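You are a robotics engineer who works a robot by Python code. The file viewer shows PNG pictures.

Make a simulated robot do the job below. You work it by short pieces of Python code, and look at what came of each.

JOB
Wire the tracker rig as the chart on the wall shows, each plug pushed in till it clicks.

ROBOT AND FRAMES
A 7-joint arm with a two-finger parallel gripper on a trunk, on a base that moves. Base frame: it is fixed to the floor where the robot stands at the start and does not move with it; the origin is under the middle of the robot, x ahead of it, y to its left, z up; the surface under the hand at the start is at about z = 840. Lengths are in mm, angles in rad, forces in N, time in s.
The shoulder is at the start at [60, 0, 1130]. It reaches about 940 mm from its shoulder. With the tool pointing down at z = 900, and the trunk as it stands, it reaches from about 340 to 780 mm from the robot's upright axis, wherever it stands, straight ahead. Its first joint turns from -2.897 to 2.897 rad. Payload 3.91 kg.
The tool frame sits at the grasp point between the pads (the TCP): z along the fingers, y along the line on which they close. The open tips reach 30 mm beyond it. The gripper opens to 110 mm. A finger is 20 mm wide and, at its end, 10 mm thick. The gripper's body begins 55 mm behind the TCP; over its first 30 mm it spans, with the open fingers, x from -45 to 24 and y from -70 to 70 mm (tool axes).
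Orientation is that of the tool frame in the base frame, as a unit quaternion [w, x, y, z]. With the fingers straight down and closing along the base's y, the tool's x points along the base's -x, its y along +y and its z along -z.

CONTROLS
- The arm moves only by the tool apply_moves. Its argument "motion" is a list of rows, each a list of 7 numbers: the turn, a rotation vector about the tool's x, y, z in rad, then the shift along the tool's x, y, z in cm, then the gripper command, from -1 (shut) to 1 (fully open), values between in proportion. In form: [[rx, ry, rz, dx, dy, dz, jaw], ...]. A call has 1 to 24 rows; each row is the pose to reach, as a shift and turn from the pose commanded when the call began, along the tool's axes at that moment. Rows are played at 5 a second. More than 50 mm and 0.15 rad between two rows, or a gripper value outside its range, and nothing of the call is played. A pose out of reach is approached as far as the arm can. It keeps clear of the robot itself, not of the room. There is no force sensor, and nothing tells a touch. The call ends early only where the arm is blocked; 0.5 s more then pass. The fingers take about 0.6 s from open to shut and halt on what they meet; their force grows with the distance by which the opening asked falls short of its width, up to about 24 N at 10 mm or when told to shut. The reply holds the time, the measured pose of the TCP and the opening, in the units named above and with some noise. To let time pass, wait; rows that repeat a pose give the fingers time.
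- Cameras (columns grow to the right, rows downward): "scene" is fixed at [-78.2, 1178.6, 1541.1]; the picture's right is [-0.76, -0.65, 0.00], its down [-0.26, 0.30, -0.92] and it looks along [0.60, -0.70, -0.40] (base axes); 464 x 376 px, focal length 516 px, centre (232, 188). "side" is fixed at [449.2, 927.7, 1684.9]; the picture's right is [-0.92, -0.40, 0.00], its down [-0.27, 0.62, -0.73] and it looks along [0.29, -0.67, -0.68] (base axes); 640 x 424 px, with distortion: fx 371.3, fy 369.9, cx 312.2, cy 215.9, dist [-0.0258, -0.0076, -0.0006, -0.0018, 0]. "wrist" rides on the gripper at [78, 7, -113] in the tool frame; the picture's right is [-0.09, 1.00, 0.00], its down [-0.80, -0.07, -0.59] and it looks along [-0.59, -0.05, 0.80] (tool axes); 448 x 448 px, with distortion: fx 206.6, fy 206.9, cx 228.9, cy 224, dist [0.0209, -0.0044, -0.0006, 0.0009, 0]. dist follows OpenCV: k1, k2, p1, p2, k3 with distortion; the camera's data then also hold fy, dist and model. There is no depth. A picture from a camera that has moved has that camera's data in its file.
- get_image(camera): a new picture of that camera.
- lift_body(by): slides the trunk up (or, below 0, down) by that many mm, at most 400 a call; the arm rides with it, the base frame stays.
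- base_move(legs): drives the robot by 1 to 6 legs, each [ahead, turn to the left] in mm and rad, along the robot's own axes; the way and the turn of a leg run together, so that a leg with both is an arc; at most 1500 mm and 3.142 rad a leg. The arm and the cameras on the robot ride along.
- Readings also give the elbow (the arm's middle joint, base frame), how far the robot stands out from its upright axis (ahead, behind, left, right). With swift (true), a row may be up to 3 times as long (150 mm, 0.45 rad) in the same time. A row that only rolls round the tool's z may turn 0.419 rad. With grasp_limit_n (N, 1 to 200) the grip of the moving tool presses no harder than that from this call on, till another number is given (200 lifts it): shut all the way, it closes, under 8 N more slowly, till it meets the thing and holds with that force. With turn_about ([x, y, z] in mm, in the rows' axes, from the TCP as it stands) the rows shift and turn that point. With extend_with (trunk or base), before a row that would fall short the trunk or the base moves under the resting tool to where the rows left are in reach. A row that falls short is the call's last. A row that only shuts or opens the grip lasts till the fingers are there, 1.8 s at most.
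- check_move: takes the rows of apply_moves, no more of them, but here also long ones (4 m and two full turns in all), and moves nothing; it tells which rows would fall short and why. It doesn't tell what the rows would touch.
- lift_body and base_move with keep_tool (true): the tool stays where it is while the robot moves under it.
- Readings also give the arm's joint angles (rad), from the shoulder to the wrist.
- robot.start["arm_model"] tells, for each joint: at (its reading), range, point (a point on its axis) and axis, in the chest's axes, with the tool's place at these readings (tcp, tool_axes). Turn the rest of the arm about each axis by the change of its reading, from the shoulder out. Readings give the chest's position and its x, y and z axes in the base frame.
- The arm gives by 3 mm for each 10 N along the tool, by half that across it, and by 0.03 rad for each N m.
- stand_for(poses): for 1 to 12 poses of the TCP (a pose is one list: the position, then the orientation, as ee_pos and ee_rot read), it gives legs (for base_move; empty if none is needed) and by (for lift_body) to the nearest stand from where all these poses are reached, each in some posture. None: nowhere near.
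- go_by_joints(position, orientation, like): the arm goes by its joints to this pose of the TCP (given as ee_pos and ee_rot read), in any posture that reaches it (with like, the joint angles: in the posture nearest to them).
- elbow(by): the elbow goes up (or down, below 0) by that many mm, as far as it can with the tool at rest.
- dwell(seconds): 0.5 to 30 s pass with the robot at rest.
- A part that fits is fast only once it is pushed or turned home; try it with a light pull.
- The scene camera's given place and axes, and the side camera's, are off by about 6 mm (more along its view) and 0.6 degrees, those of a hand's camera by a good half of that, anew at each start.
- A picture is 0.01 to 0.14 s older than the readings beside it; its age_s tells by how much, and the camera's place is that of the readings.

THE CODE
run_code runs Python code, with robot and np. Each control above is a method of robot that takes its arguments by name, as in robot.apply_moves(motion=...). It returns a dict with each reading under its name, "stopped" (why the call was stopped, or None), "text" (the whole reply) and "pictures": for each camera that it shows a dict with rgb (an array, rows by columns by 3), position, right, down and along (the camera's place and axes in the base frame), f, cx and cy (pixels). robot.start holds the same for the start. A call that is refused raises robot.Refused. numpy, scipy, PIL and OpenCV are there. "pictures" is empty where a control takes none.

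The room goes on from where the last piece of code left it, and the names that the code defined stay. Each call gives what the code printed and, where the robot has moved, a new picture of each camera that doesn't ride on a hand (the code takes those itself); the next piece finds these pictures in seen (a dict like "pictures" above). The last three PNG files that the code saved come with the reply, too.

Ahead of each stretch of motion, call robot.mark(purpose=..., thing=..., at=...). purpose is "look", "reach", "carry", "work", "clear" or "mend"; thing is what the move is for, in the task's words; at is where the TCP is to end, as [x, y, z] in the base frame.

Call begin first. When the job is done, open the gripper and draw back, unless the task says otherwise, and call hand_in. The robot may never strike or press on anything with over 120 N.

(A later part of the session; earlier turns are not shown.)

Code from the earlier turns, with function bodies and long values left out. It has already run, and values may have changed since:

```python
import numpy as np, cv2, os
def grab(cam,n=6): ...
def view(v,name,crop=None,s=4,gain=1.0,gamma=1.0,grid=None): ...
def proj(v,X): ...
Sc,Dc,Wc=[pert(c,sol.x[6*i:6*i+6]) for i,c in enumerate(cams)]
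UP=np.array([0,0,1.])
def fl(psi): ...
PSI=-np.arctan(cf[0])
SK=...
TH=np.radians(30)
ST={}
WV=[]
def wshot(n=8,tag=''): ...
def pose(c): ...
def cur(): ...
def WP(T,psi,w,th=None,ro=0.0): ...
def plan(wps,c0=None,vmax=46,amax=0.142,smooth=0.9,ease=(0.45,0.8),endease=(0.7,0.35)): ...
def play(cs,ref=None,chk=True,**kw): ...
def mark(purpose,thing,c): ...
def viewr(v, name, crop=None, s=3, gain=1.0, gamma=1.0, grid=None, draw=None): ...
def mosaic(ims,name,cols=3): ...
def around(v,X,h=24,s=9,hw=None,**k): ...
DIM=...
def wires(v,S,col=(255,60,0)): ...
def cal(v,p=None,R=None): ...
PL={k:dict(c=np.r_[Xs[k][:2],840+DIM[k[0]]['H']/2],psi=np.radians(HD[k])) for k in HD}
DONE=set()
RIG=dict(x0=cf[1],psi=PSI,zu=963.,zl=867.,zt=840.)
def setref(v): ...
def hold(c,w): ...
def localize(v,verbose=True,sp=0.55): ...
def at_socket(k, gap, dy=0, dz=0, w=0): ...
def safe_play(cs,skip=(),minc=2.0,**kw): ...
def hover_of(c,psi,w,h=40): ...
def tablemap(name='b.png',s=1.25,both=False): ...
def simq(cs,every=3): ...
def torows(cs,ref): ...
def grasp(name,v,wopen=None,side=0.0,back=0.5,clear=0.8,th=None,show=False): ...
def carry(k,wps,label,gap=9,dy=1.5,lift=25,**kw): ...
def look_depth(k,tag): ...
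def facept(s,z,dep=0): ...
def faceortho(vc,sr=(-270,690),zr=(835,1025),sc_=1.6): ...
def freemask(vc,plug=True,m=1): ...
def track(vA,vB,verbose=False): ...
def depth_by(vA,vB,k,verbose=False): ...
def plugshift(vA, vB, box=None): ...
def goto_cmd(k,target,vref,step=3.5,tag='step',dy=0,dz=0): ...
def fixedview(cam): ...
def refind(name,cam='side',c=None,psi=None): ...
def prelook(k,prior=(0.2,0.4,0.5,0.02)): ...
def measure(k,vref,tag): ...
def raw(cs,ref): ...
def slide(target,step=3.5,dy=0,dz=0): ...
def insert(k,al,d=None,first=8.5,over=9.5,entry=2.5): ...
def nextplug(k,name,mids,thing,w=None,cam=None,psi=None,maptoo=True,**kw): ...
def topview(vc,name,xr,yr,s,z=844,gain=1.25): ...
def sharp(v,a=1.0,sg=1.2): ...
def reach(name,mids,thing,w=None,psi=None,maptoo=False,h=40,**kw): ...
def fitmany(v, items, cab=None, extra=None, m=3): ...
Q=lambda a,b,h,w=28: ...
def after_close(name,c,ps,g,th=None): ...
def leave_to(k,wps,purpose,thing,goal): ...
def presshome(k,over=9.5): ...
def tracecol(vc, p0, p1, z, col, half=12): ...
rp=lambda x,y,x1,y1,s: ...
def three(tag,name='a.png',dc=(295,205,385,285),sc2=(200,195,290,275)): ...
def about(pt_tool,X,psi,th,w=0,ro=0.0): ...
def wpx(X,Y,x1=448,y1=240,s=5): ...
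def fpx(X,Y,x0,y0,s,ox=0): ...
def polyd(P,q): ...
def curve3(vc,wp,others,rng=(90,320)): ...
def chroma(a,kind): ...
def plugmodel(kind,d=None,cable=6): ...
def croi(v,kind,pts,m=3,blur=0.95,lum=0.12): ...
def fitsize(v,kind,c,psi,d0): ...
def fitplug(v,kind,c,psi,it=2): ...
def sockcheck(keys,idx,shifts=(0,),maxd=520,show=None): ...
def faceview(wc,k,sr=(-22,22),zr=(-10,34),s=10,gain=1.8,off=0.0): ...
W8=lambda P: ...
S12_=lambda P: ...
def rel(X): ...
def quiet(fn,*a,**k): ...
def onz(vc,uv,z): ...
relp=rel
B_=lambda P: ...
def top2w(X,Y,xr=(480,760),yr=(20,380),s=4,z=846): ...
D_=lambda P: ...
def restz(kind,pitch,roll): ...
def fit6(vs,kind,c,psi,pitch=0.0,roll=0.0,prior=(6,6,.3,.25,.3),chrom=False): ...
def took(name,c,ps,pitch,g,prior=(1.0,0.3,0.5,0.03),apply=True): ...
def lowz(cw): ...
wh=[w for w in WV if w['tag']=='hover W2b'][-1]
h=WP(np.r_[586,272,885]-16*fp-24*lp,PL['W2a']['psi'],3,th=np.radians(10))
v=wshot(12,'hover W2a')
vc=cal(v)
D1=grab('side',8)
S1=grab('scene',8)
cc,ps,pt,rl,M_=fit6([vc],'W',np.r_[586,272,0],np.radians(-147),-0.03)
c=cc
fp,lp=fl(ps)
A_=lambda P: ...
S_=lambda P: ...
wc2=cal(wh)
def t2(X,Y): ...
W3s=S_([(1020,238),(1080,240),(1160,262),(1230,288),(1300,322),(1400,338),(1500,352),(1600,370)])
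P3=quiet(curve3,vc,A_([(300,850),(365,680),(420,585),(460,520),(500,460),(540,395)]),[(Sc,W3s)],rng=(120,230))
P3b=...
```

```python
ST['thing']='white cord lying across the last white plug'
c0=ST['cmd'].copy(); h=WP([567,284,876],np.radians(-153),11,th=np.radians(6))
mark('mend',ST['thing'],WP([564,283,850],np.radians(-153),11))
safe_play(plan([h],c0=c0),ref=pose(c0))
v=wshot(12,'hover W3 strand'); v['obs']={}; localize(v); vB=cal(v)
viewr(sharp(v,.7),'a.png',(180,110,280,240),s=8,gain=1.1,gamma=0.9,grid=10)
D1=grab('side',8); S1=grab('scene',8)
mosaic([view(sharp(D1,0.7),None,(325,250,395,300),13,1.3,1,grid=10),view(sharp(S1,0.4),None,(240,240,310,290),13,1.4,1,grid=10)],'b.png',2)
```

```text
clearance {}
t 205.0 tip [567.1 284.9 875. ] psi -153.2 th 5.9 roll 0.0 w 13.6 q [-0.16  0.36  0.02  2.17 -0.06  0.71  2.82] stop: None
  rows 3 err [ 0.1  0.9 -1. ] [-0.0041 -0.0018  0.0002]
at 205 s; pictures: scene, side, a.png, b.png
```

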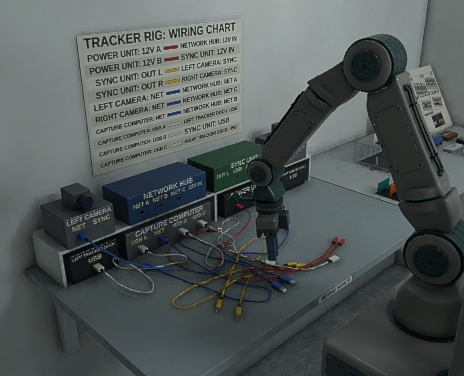

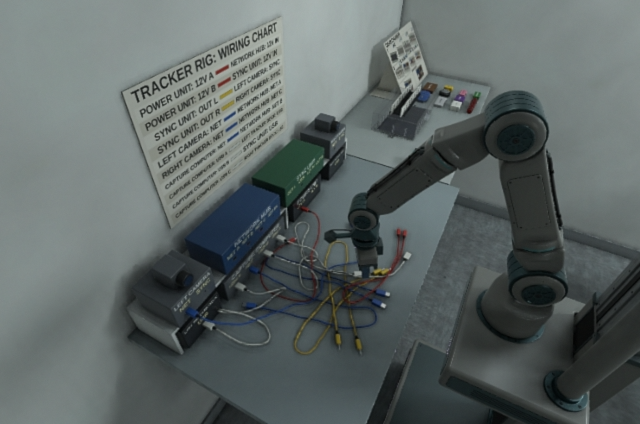

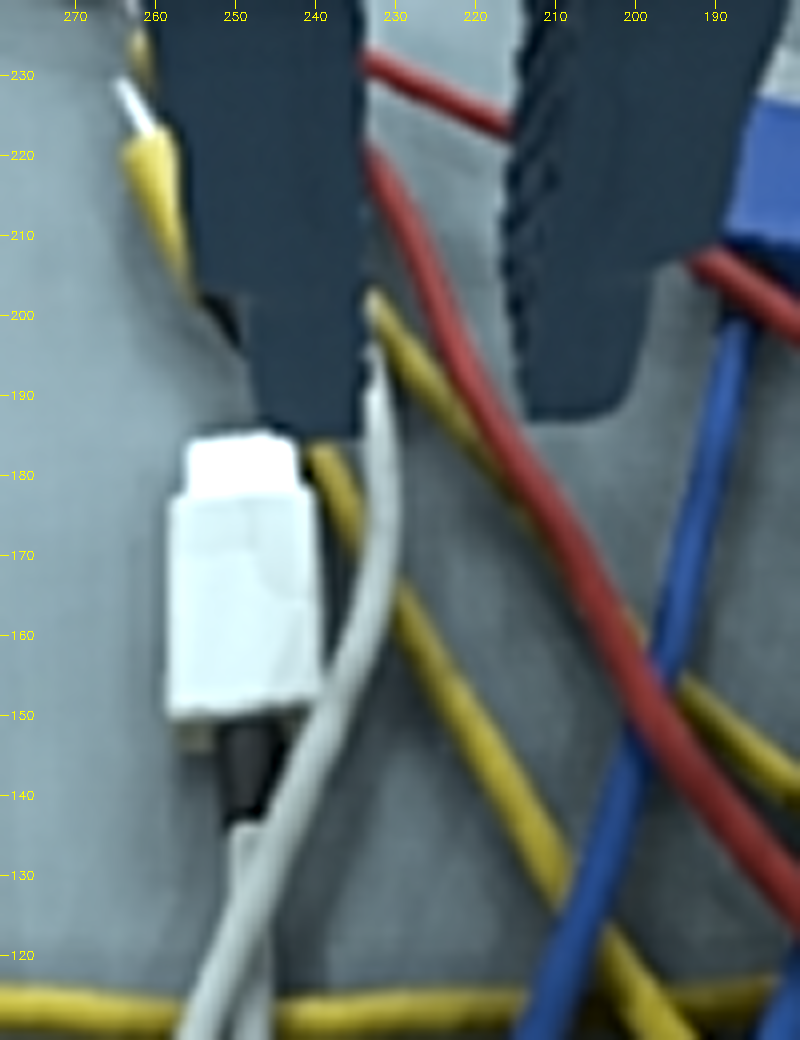

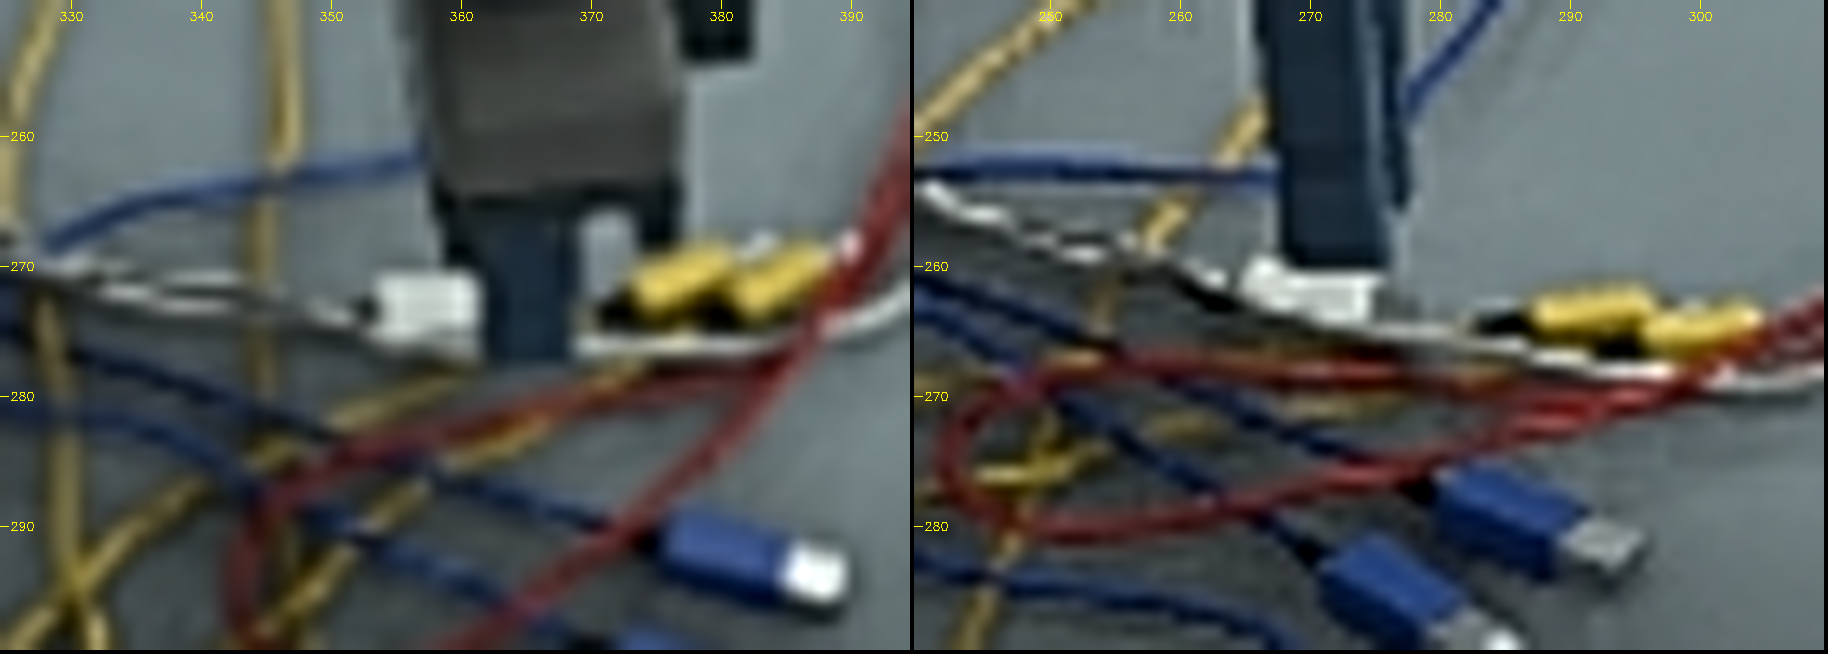

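```python
A_=lambda P:[wpx(*p,280,240,8) for p in P]
print('W3'); P3=quiet(curve3,vB,A_([(300,770),(345,680),(378,580),(383,490),(378,410),(372,360)]),[(Sc,W3s)],rng=(120,230)); relp(P3); print(np.round(P3,1))
print('R2near'); relp([onz(vB,u,847) for u in A_([(400,205),(450,330),(520,470),(580,570)])])
print('Y2a cord'); relp([onz(vB,u,843.5) for u in A_([(320,455),(400,600)])]); print('Y2b cord'); relp([onz(vB,u,843.5) for u in A_([(378,300),(470,430)])])
cc,ps,pt,rl,M_=fit6([vB],'W',c,ps,-0.05)
```

```text
W3
   along -16 right 5 z 849
   along -8 right 10 z 849
   along 3 right 14 z 848
   along 14 right 15 z 848
   along 24 right 16 z 848
   along 31 right 16 z 847
[[601.6 283.3 849.1]
 [591.8 283.9 849.4]
 [579.9 282.6 848.1]
 [569.9 279.  848.2]
 [560.8 274.7 848.5]
 [554.1 271.1 847.5]]
R2near
   along 55 right 21 z 847
   along 35 right 25 z 847
   along 15 right 31 z 847
   along 3 right 36 z 847
Y2a cord
   along 22 right 9 z 844
   along 3 right 16 z 844
Y2b cord
   along 43 right 17 z 844
   along 23 right 26 z 844
[587.2 271.1 846.4] psi/pitch/roll [-153.8   -3.8    0.5] e 23.3 [0.06 0.05 0.   0.01 0.01]
at 205 s; pictures: none, as the robot has not moved
```

```python
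PL['W2a']=dict(c=cc,psi=ps)
hd=np.radians(-152); th=np.radians(20); P_=np.r_[c[:2],848.6]+32*fp-15.7*lp
g=WP(P_,hd,9.5,th=th); c0=ST['cmd'].copy(); mark('mend',ST['thing'],g)
cs=plan([WP(P_+UP*12+0.8*lp-2*fp,hd,9.5,th=th),g],c0=c0,vmax=22,smooth=0.4,endease=(0.5,0.2))
safe_play(cs+[g,hold(g,0)],ref=pose(c0))
v=wshot(10,'pinch W3'); viewr(sharp(v,.7),'a.png',(180,130,280,240),s=8,gain=1.1,gamma=0.9,grid=10)
```

```text
clearance {'table_f': (4.4, 6)}
t 206.9 tip [554.2 271.9 849.6] psi -152.1 th 19.9 roll -0.2 w 3.0 q [-0.24  0.51 -0.05  2.06 -0.12  0.9   2.86] stop: None
  rows 7 err [0.7 0.9 1. ] [-0.0013 -0.002  -0.0035]
at 207 s; pictures: scene, side, a.png
```

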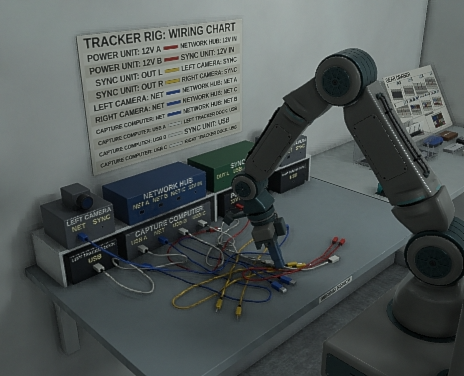

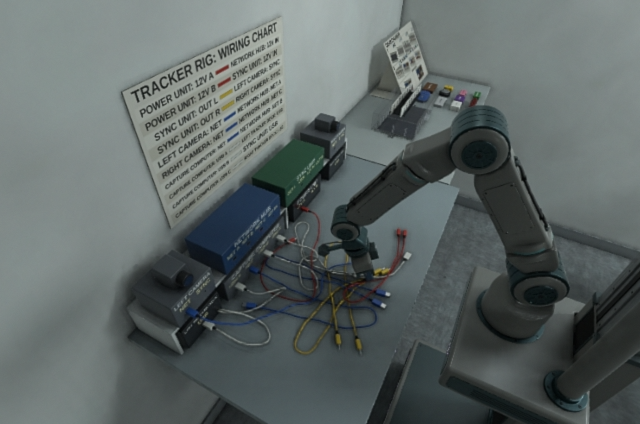

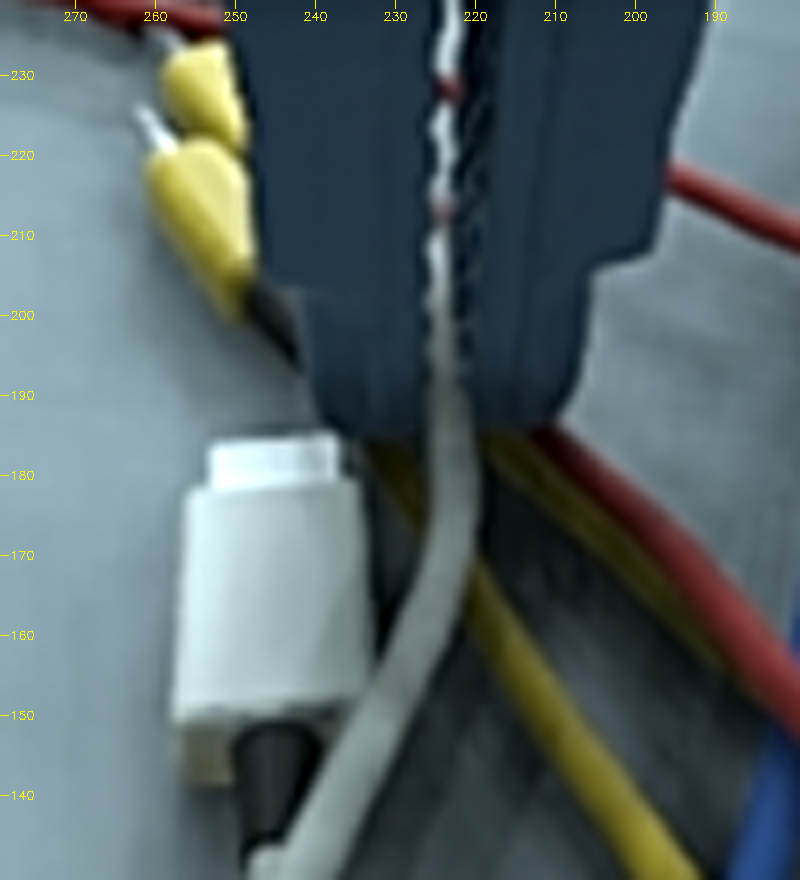

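```python
c0=ST['cmd'].copy(); c1=WP([574,209,850],np.radians(-136),0,th=np.radians(20))
mark('mend',ST['thing'],c1)
cs=plan([WP(c0[:3]+[0,0,22],hd,0,th=th),WP([570,222,872],np.radians(-140),0,th=th),c1],c0=c0,vmax=24,smooth=0.5)
safe_play(cs,ref=pose(c0))
v=wshot(10,'W3 across'); viewr(sharp(v,.7),'a.png',(90,50,300,250),s=5,gain=1.1,gamma=0.9,grid=20)
```

```text
clearance {'table_f': (5.8, 5)}
t 208.6 tip [575.  210.3 849.3] psi -135.9 th 19.8 roll -0.1 w 3.0 q [-0.16  0.52 -0.08  2.05 -0.26  0.85  2.58] stop: None
  rows 6 err [ 1.   1.3 -0.7] [ 0.0018 -0.0027 -0.0015]
at 209 s; pictures: scene, side, a.png
```

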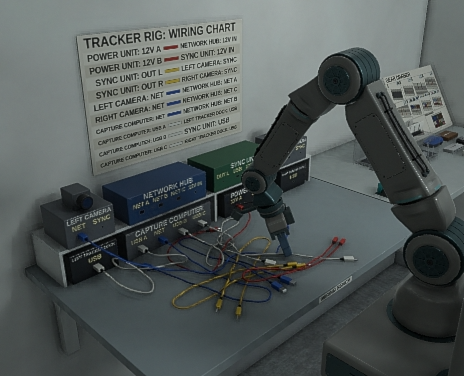

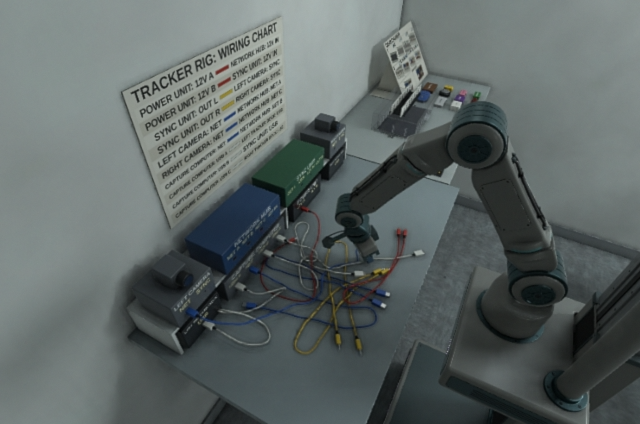

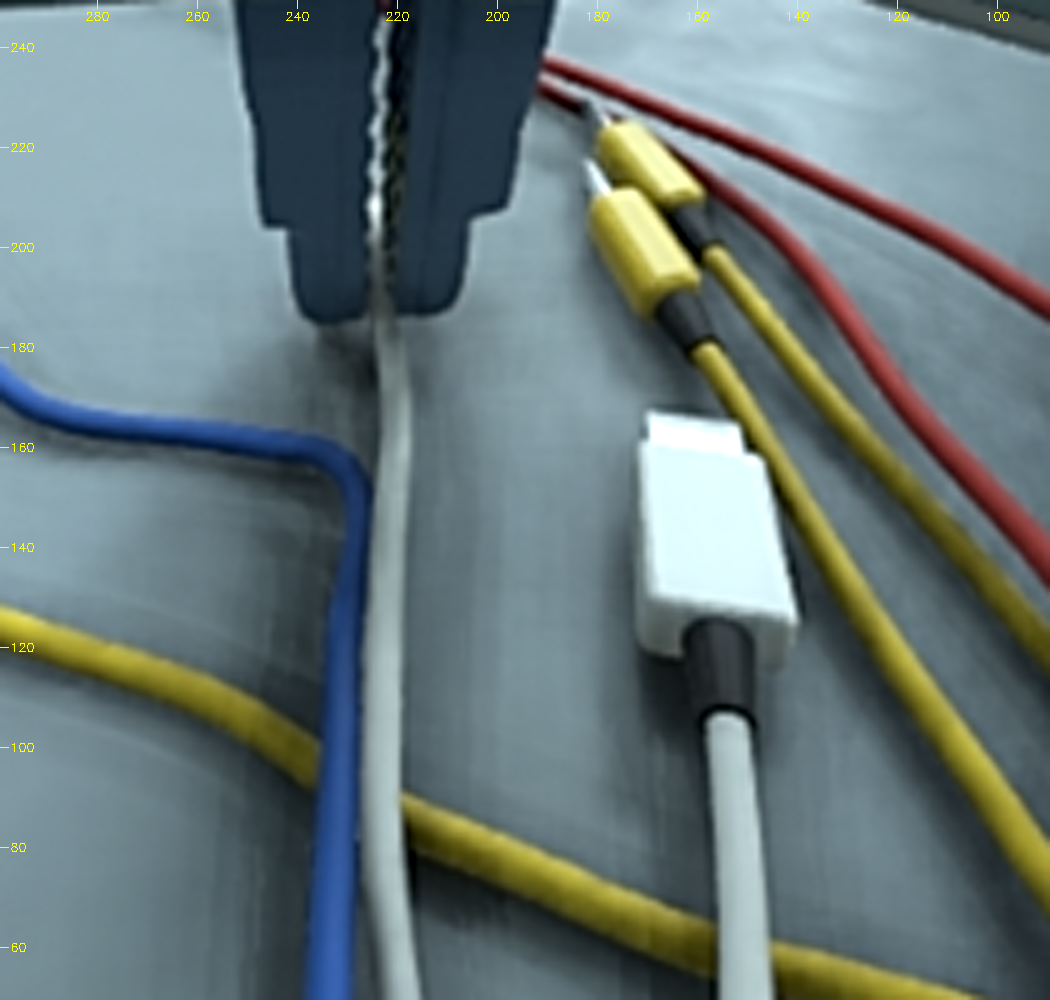

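```python
v['obs']={}; localize(v); cc,ps,pt,rl,M_=fit6([cal(v)],'W',np.r_[583,266,0],np.radians(-148),-0.05); PL['W2a']=dict(c=cc,psi=ps)
c0=ST['cmd'].copy(); mark('clear',ST['thing'],hold(c0,14)); play([hold(c0,14)],ref=pose(c0),chk=False)
ST['thing']='white cable plug for RIGHT TRACKER DOCK'; mark('reach',ST['thing'],WP(cc,ps,20))
safe_play(plan([WP(c0[:3]+[3,6,24],c0[3],17,th=np.radians(22)),hover_of(cc,ps,20,h=34)],c0=hold(c0,14)),ref=pose(c0))
v=wshot(12,'hover W2a'); v['obs']={}; localize(v); vc=cal(v)
cc,ps,pt,rl,M_=fit6([vc],'W',cc,ps,pt)
mosaic([around(vc,cc,60,5,hw=80,gain=1.1),around(vc,cc,25,11,gain=1.0,draw=wires(vc,M_))],'a.png',2)
tablemap(s=1.2)
```

```text
[585.1 269.2 846.1] psi/pitch/roll [-149.6    0.3    4.4] e 19.6 [0.05 0.03 0.   0.   0.01]
t 209.2 tip [574.9 210.4 849.3] psi -135.9 th 19.8 roll -0.1 w 13.9 q [-0.16  0.52 -0.08  2.05 -0.26  0.85  2.58] stop: None
  rows 1 err [ 0.9  1.4 -0.7] [ 0.0018 -0.0027 -0.0015]
 clearance {'table_f': (18.1, 0)}
t 210.6 tip [594.  274.7 879.7] psi -149.5 th 29.9 roll 0.1 w 20.1 q [-0.3   0.62 -0.09  1.79 -0.15  1.22  2.83] stop: None
  rows 4 err [ 0.3  0.5 -1.1] [ 0.0027 -0.0009  0.0021]
[589.5 269.9 847.1] psi/pitch/roll [-150.7   -5.6    3. ] e 17.0 [0.1  0.08 0.   0.   0.01]
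at 211 s; pictures: scene, side, a.png, b.png
```

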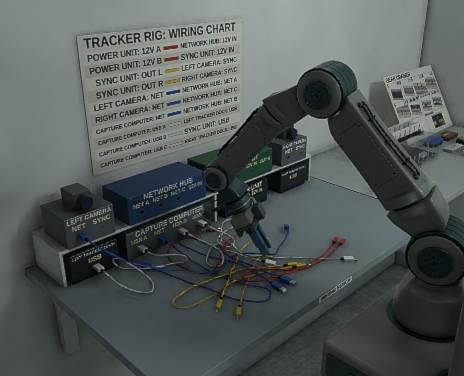

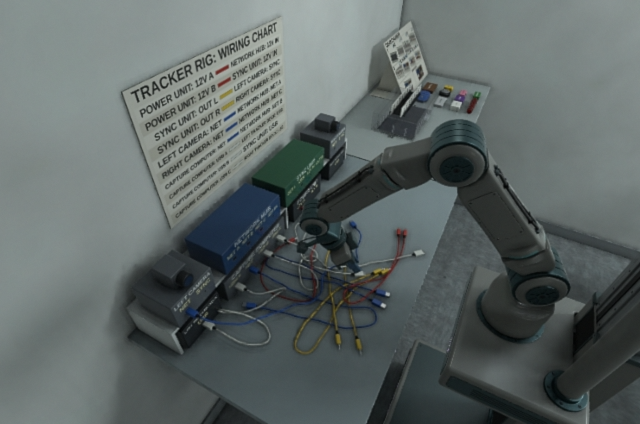

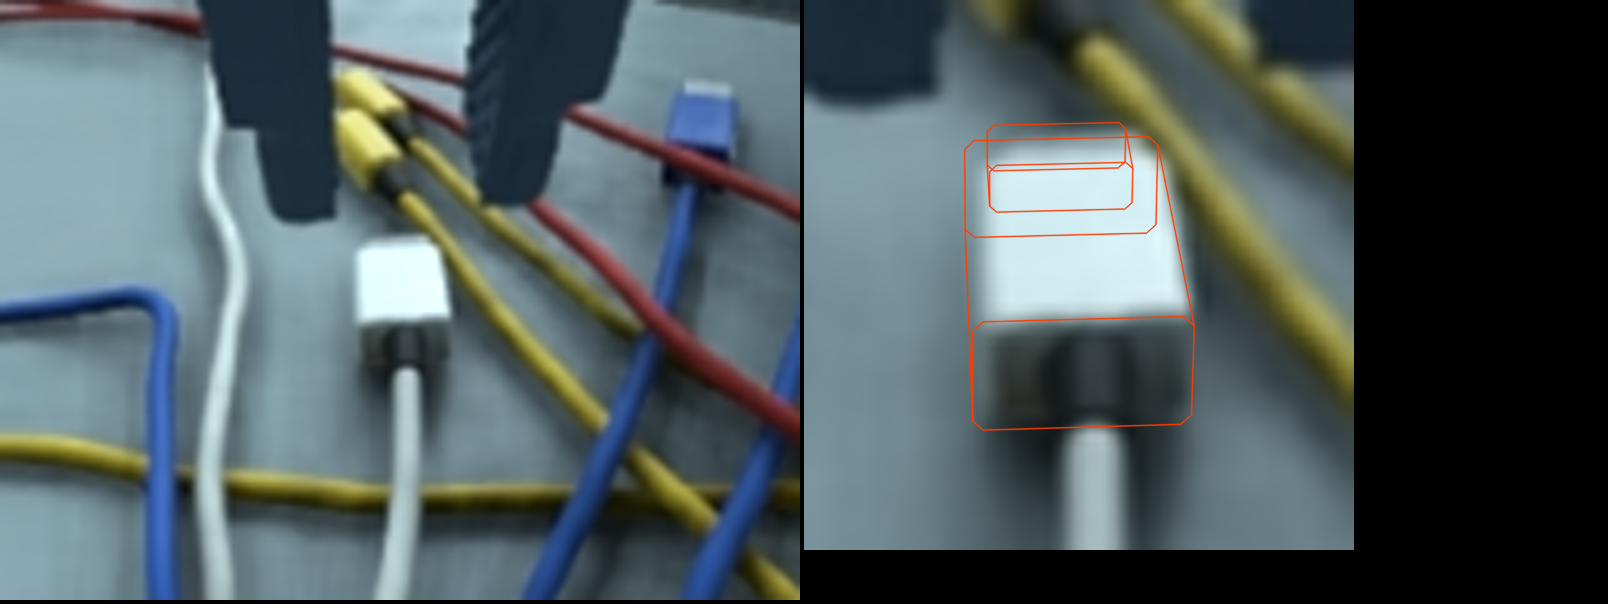

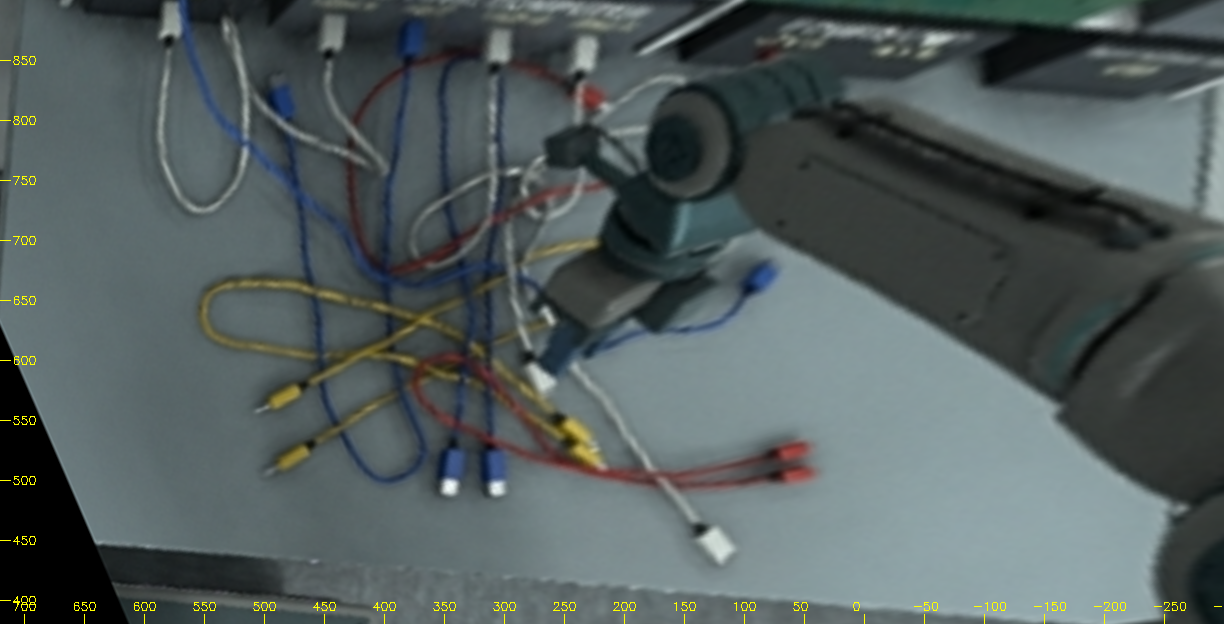

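```python
def grip(name,c,ps,pt=0.0,wopen=None,nudge=0.0,side=0.0,back=1.0,clear=0.8,th=None,**kw):
    # nudge: push the plug that far to the hand's left with one finger on the way down
    d=DIM[name[0]]; wopen=wopen or ST['wcmd']; ps=ps+2*np.pi*np.round((ST['psi']-ps)/(2*np.pi)); fp,lp=fl(ps); th=TH+pt if th is None else th; setref(WV[-1])
    b=np.r_[c[:2],RIG['zt']+10*np.sin(th)+clear]-back*fp; W_=lambda X:WP(X,ps,wopen,th=th)
    if nudge:
        s0=np.sign(nudge)*max((wopen-d['W'])/2-1.4,0); g=W_(b+(s0+nudge)*lp)
        cs=plan([W_(b+s0*lp+UP*18-2*fp),W_(b+s0*lp+UP*5.3)],vmax=26,smooth=0.3,endease=(0.5,0.25))+[W_(b+(s0+nudge+0.7*np.sign(nudge))*lp+UP*4),g]
    else:
        g=W_(b+side*lp); cs=plan([W_(g[:3]-2*fp+14*UP),g],vmax=30,smooth=0.4,endease=(0.5,0.2))
    safe_play(cs+[g,hold(g,0)])
    return took(name,c+(g[:3]-b)@lp*lp,ps,pt,g,**kw)
v=grip('W2a',cc,ps,np.radians(-5.3),wopen=20,nudge=3.0,back=1.5)
```

```text
clearance {'table_f': (0.8, 6)}
t 212.4 tip [592.  268.7 846.9] psi -150.8 th 24.8 roll -0.1 w 15.1 q [-0.25  0.62 -0.07  1.88 -0.14  1.05  2.83] stop: None
  rows 7 err [-0.5  1.   1.1] [-0.0022  0.0016 -0.0022]
 tp [-1.34  0.   29.83] tilt to plug 30.1
 in hand d(along,across,up,pitch) [ 0.481 -0.002  0.217 -0.019] sd [0.463 0.067 0.256 0.006] e 12.8
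at 212 s; pictures: scene, side, a.png
```

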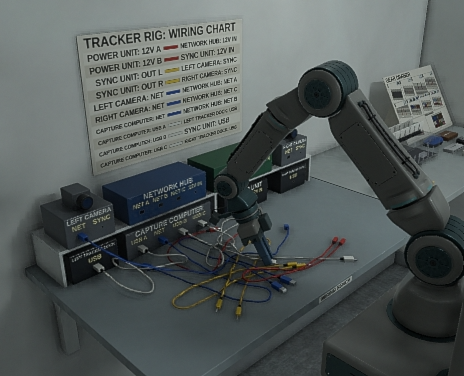

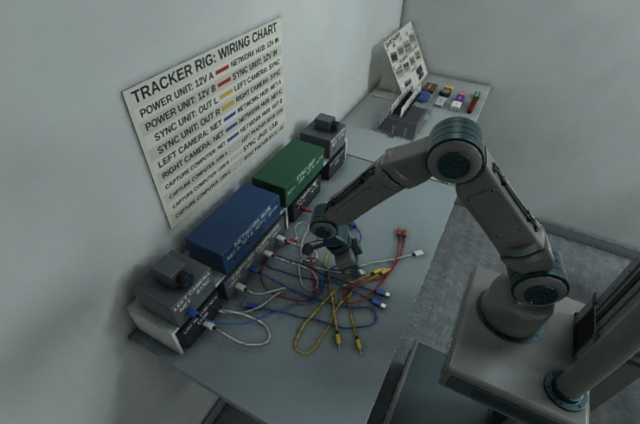

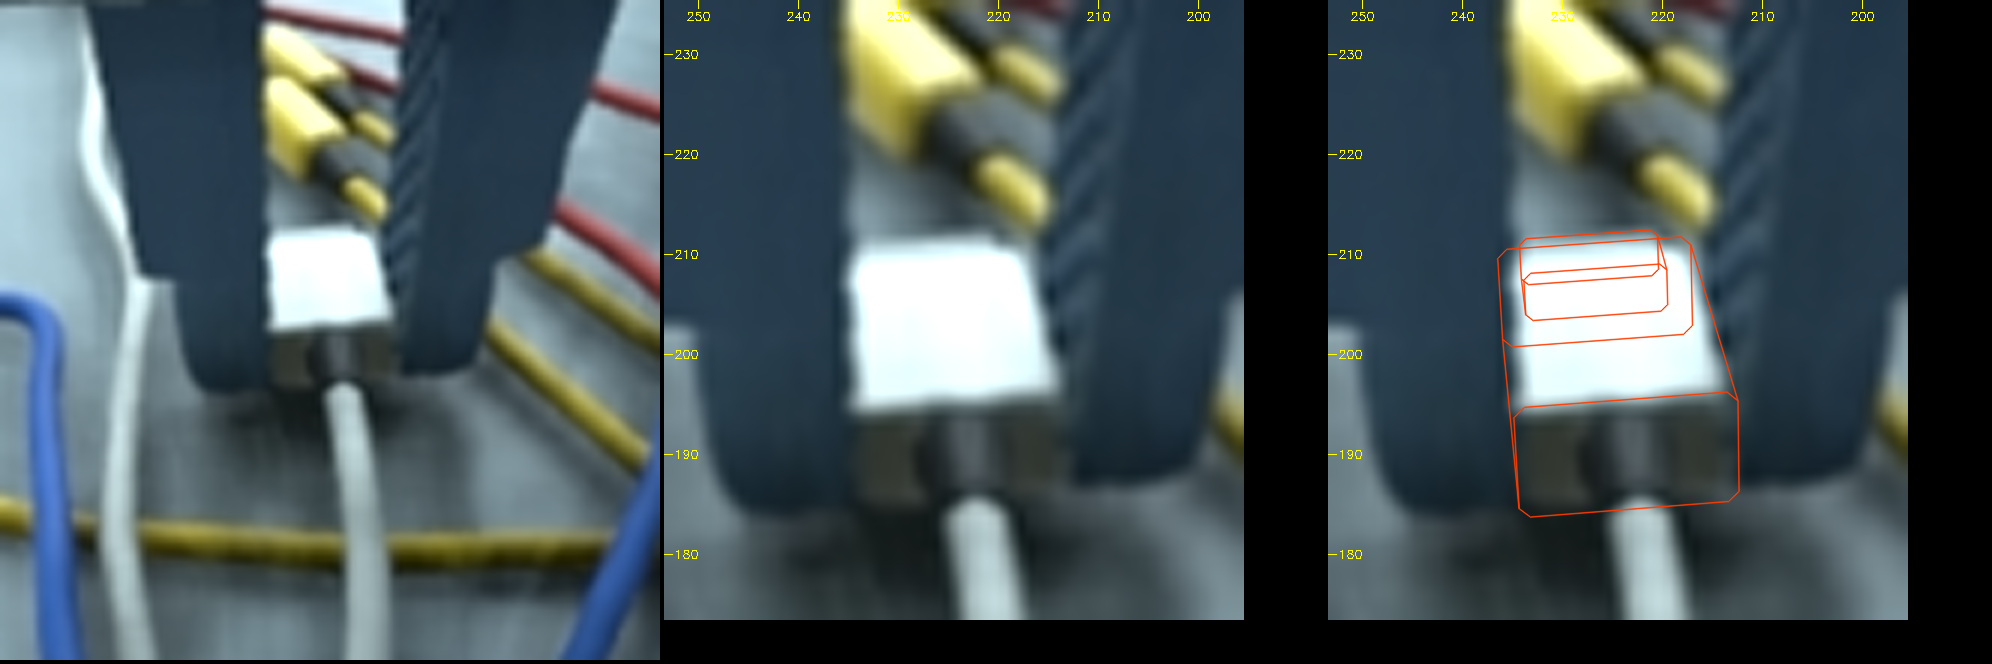

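```python
c0=cur(); c0[6]=0; mark('carry','white cable to RIGHT TRACKER DOCK',at_socket('RD',-6.8))
safe_play(plan([np.r_[c0[:3]+UP*24,c0[3:]],WP([592,170,900],np.radians(-135),0,th=np.radians(22)),WP([612,55,912],np.radians(-112),0,th=np.radians(20))],vmax=38,ease=(0.35,0.7)))
D1=grab('side',6); S1=grab('scene',6)
mosaic([view(sharp(D1,0.7),None,(280,190,400,300),8,1.3,1,grid=10),view(sharp(S1,0.4),None,(190,195,310,305),8,1.4,1,grid=10)],'b.png',2)
```

```text
clearance {'table_f': (12.2, 0)}
t 214.5 tip [612.4  54.3 912. ] psi -112.0 th 20.1 roll 0.3 w 15.1 q [ 0.12  0.44 -0.09  1.92 -0.42  0.85  1.96] stop: None
  rows 8 err [ 0.4 -0.7  0. ] [-0.0007  0.0016  0.0061]
at 215 s; pictures: scene, side, b.png
```

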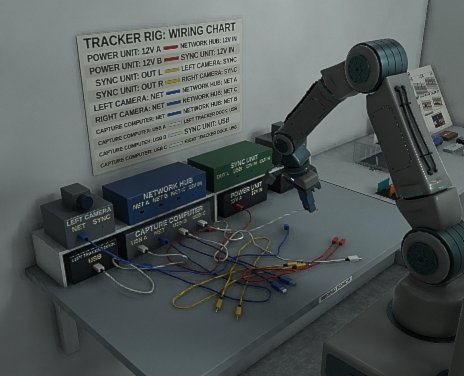

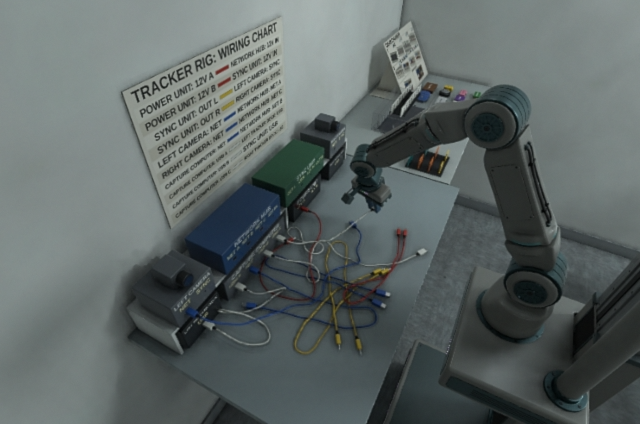

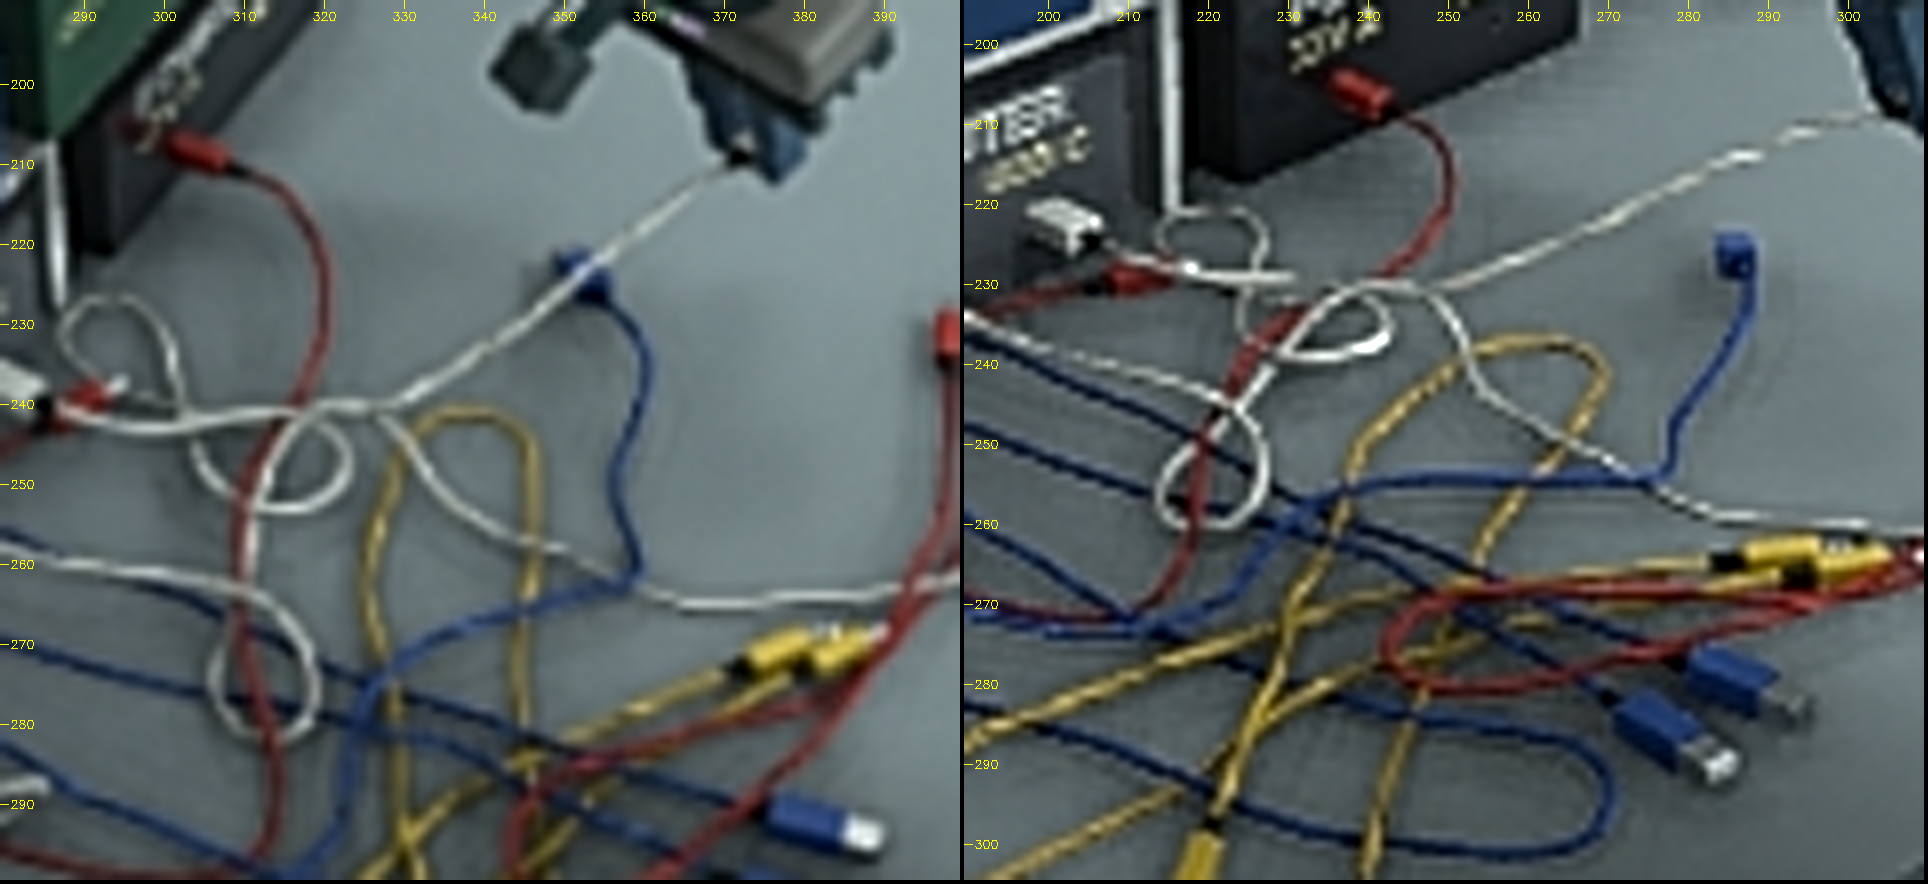

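```python
c0=ST['cmd'].copy()
safe_play(plan([WP([650,-25,912],np.radians(-92),0,th=np.radians(20)),WP([700,-100,900],np.radians(-62),0,th=np.radians(22))],c0=c0,vmax=34,ease=(0.35,0.7)),ref=pose(c0))
D1=grab('side',6); S1=grab('scene',6)
mosaic([view(sharp(D1,0.7),None,(280,170,400,290),8,1.3,1,grid=10),view(sharp(S1,0.4),None,(190,175,310,295),8,1.4,1,grid=10)],'b.png',2)
v=wshot(12,'to RD'); ims=sockcheck(['RD','RCnet','RCsync','SR','S12','PB'],[len(WV)-1],shifts=(-5,0,5))
if ims: mosaic(ims,'a.png',4)
```

```text
clearance {}
t 216.8 tip [ 698.5 -101.3  900.3] psi -62.3 th 22.2 roll 0.1 w 15.1 q [ 0.54  0.63  0.12  1.64 -0.5   0.59  0.93] stop: None
  rows 9 err [-1.5 -1.3  0.3] [-0.0055  0.0031  0.0013]
RD 105 to RD [-2.42 -0.31] ray [ 188. -169. -136.] 2.4 [0.43 0.29]
at 217 s; pictures: scene, side, b.png, a.png
```

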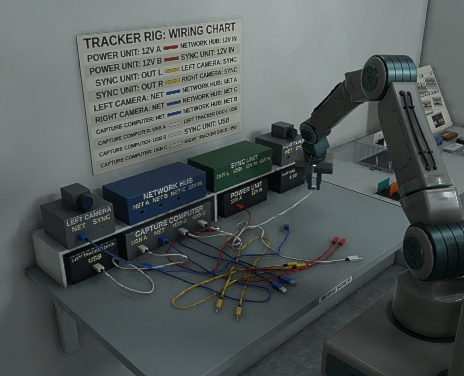

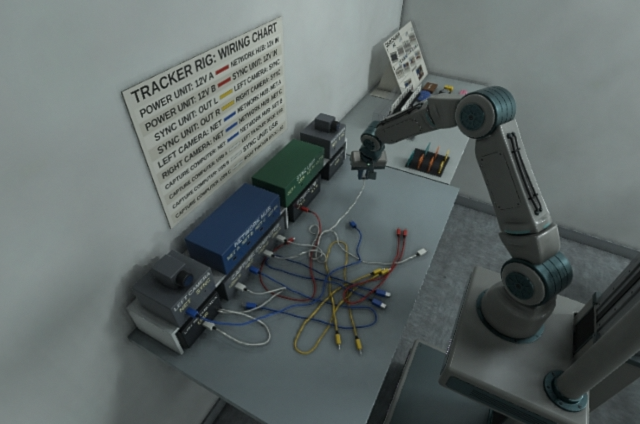

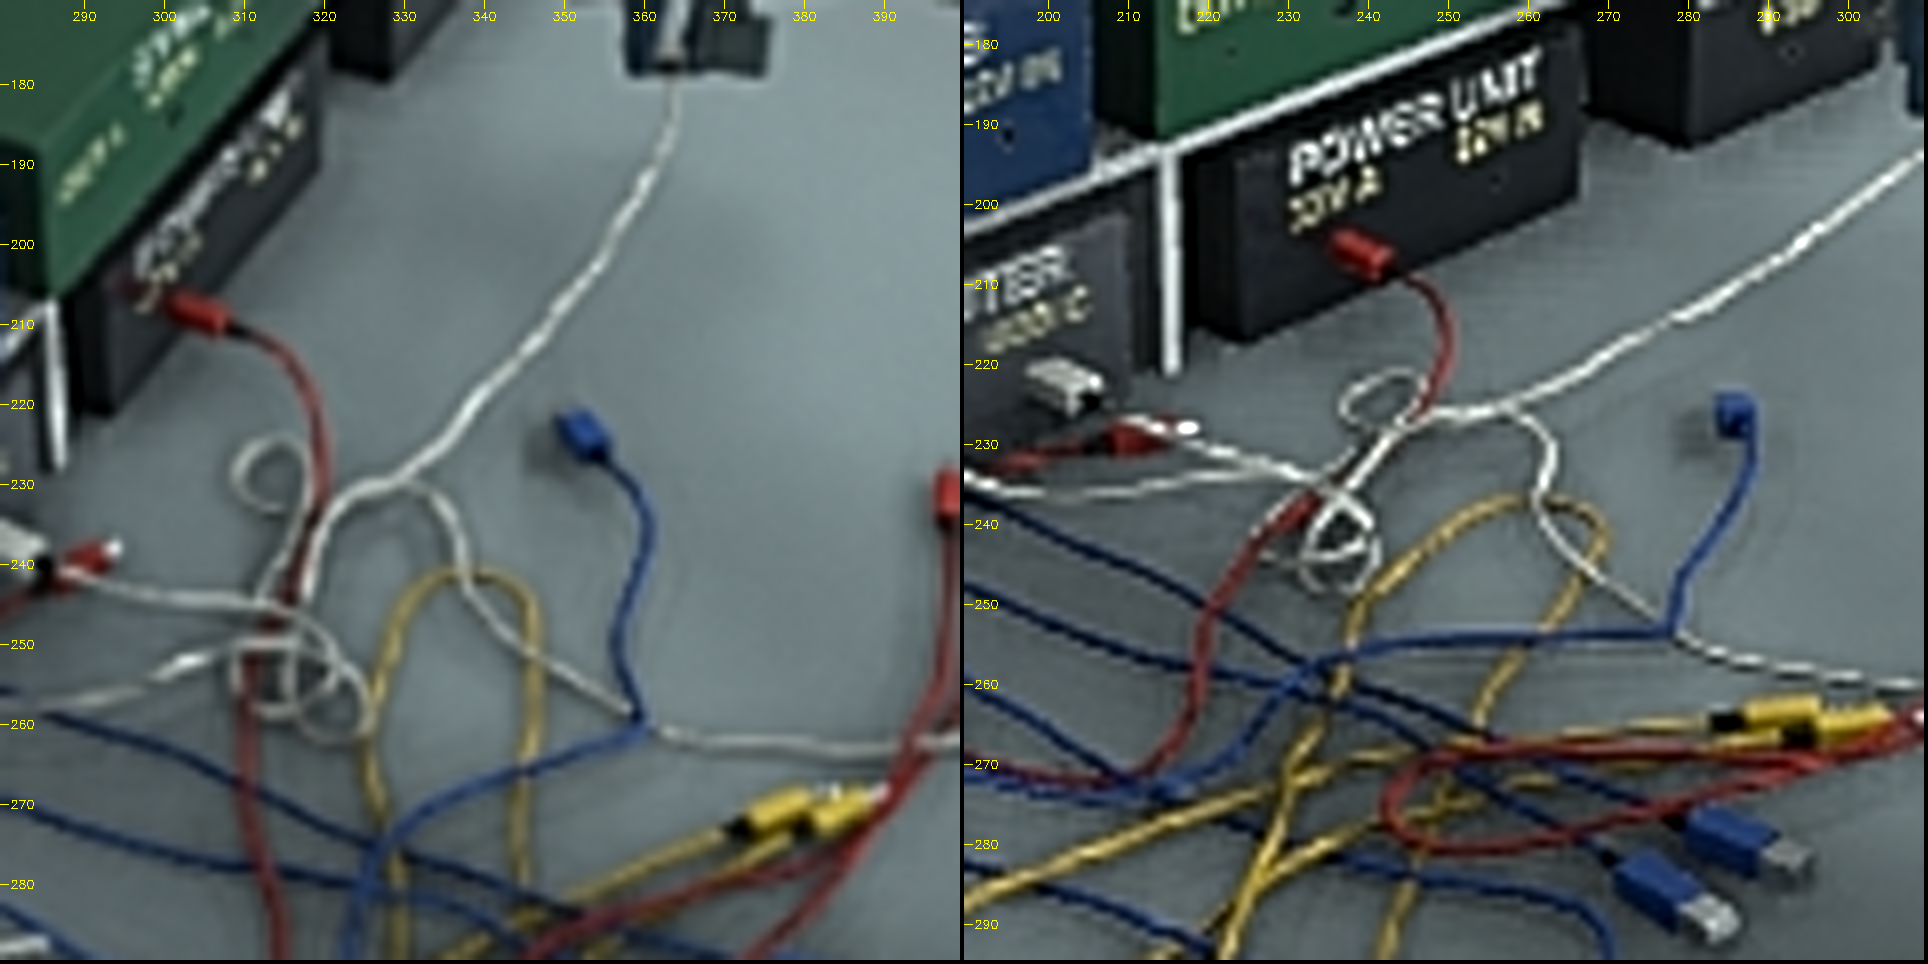

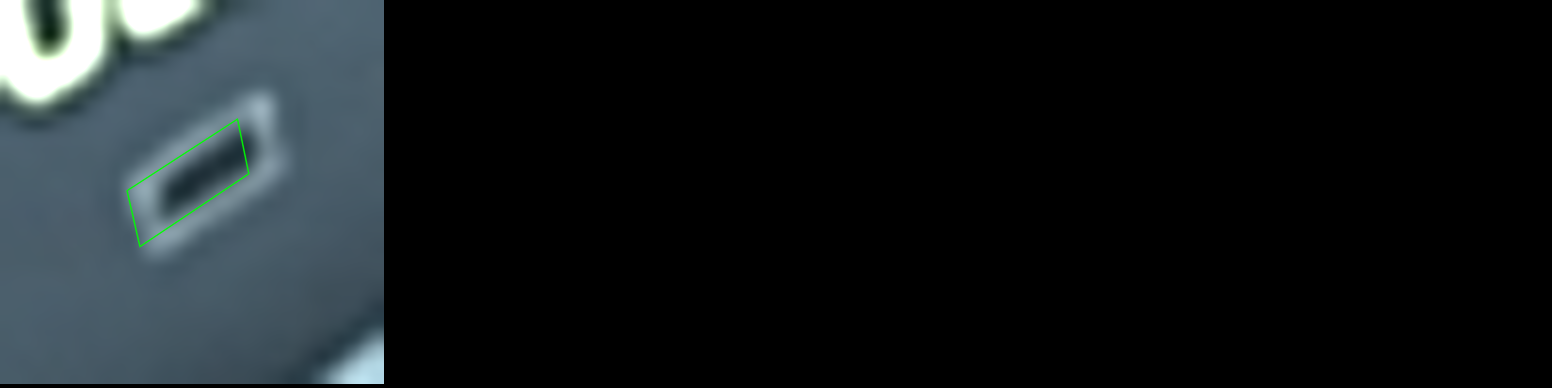

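```python
f,l=fl(PSI); SK['RD']=SK['RD']-2.0*l
def finish_carry(k,wps,gap=9,dy=1.5,**kw):
    c0=ST['cmd'].copy()
    safe_play(plan(wps+[at_socket(k,gap+18,dy=dy,dz=2),at_socket(k,gap,dy=dy)],c0=c0,ease=(0.35,0.7),endease=(0.55,0.25),**kw),ref=pose(c0))
    return prelook(k)
al=finish_carry('RD',[WP([738,-145,882],np.radians(-30),0,th=np.radians(27))],vmax=34)
D1=grab('side',6); S1=grab('scene',6)
mosaic([view(sharp(D1,0.7),None,(275,170,385,280),8,1.3,1,grid=10),view(sharp(S1,0.4),None,(180,175,290,285),8,1.4,1,grid=10)],'b.png',2)
```

```text
clearance {}
t 219.2 tip [ 792.5 -165.5  867.7] psi -5.0 th 31.4 roll -0.3 w 15.1 q [ 1.04  1.04  0.78  1.26 -0.56  0.58 -0.32] stop: None
  rows 10 err [ 0.1 -0.8  1.3] [-0.0036  0.0031 -0.0048]
pre RD | 
 plug d(along,across,up,pitch) [ 0.103  0.443 -0.819 -0.023] socket d(y,z) [-2.8  -0.72] sd [0.19 0.06 0.14 0.01 0.42 0.53] e 11.7
 socket-tip (ahead,left,up): map [ 9.31 -0.66 -1.35] picture [ 9.21 -3.9  -0.79]
 elbow [361.4, -39.7, 1195.2]
at 219 s; pictures: scene, side, a.png, b.png
```

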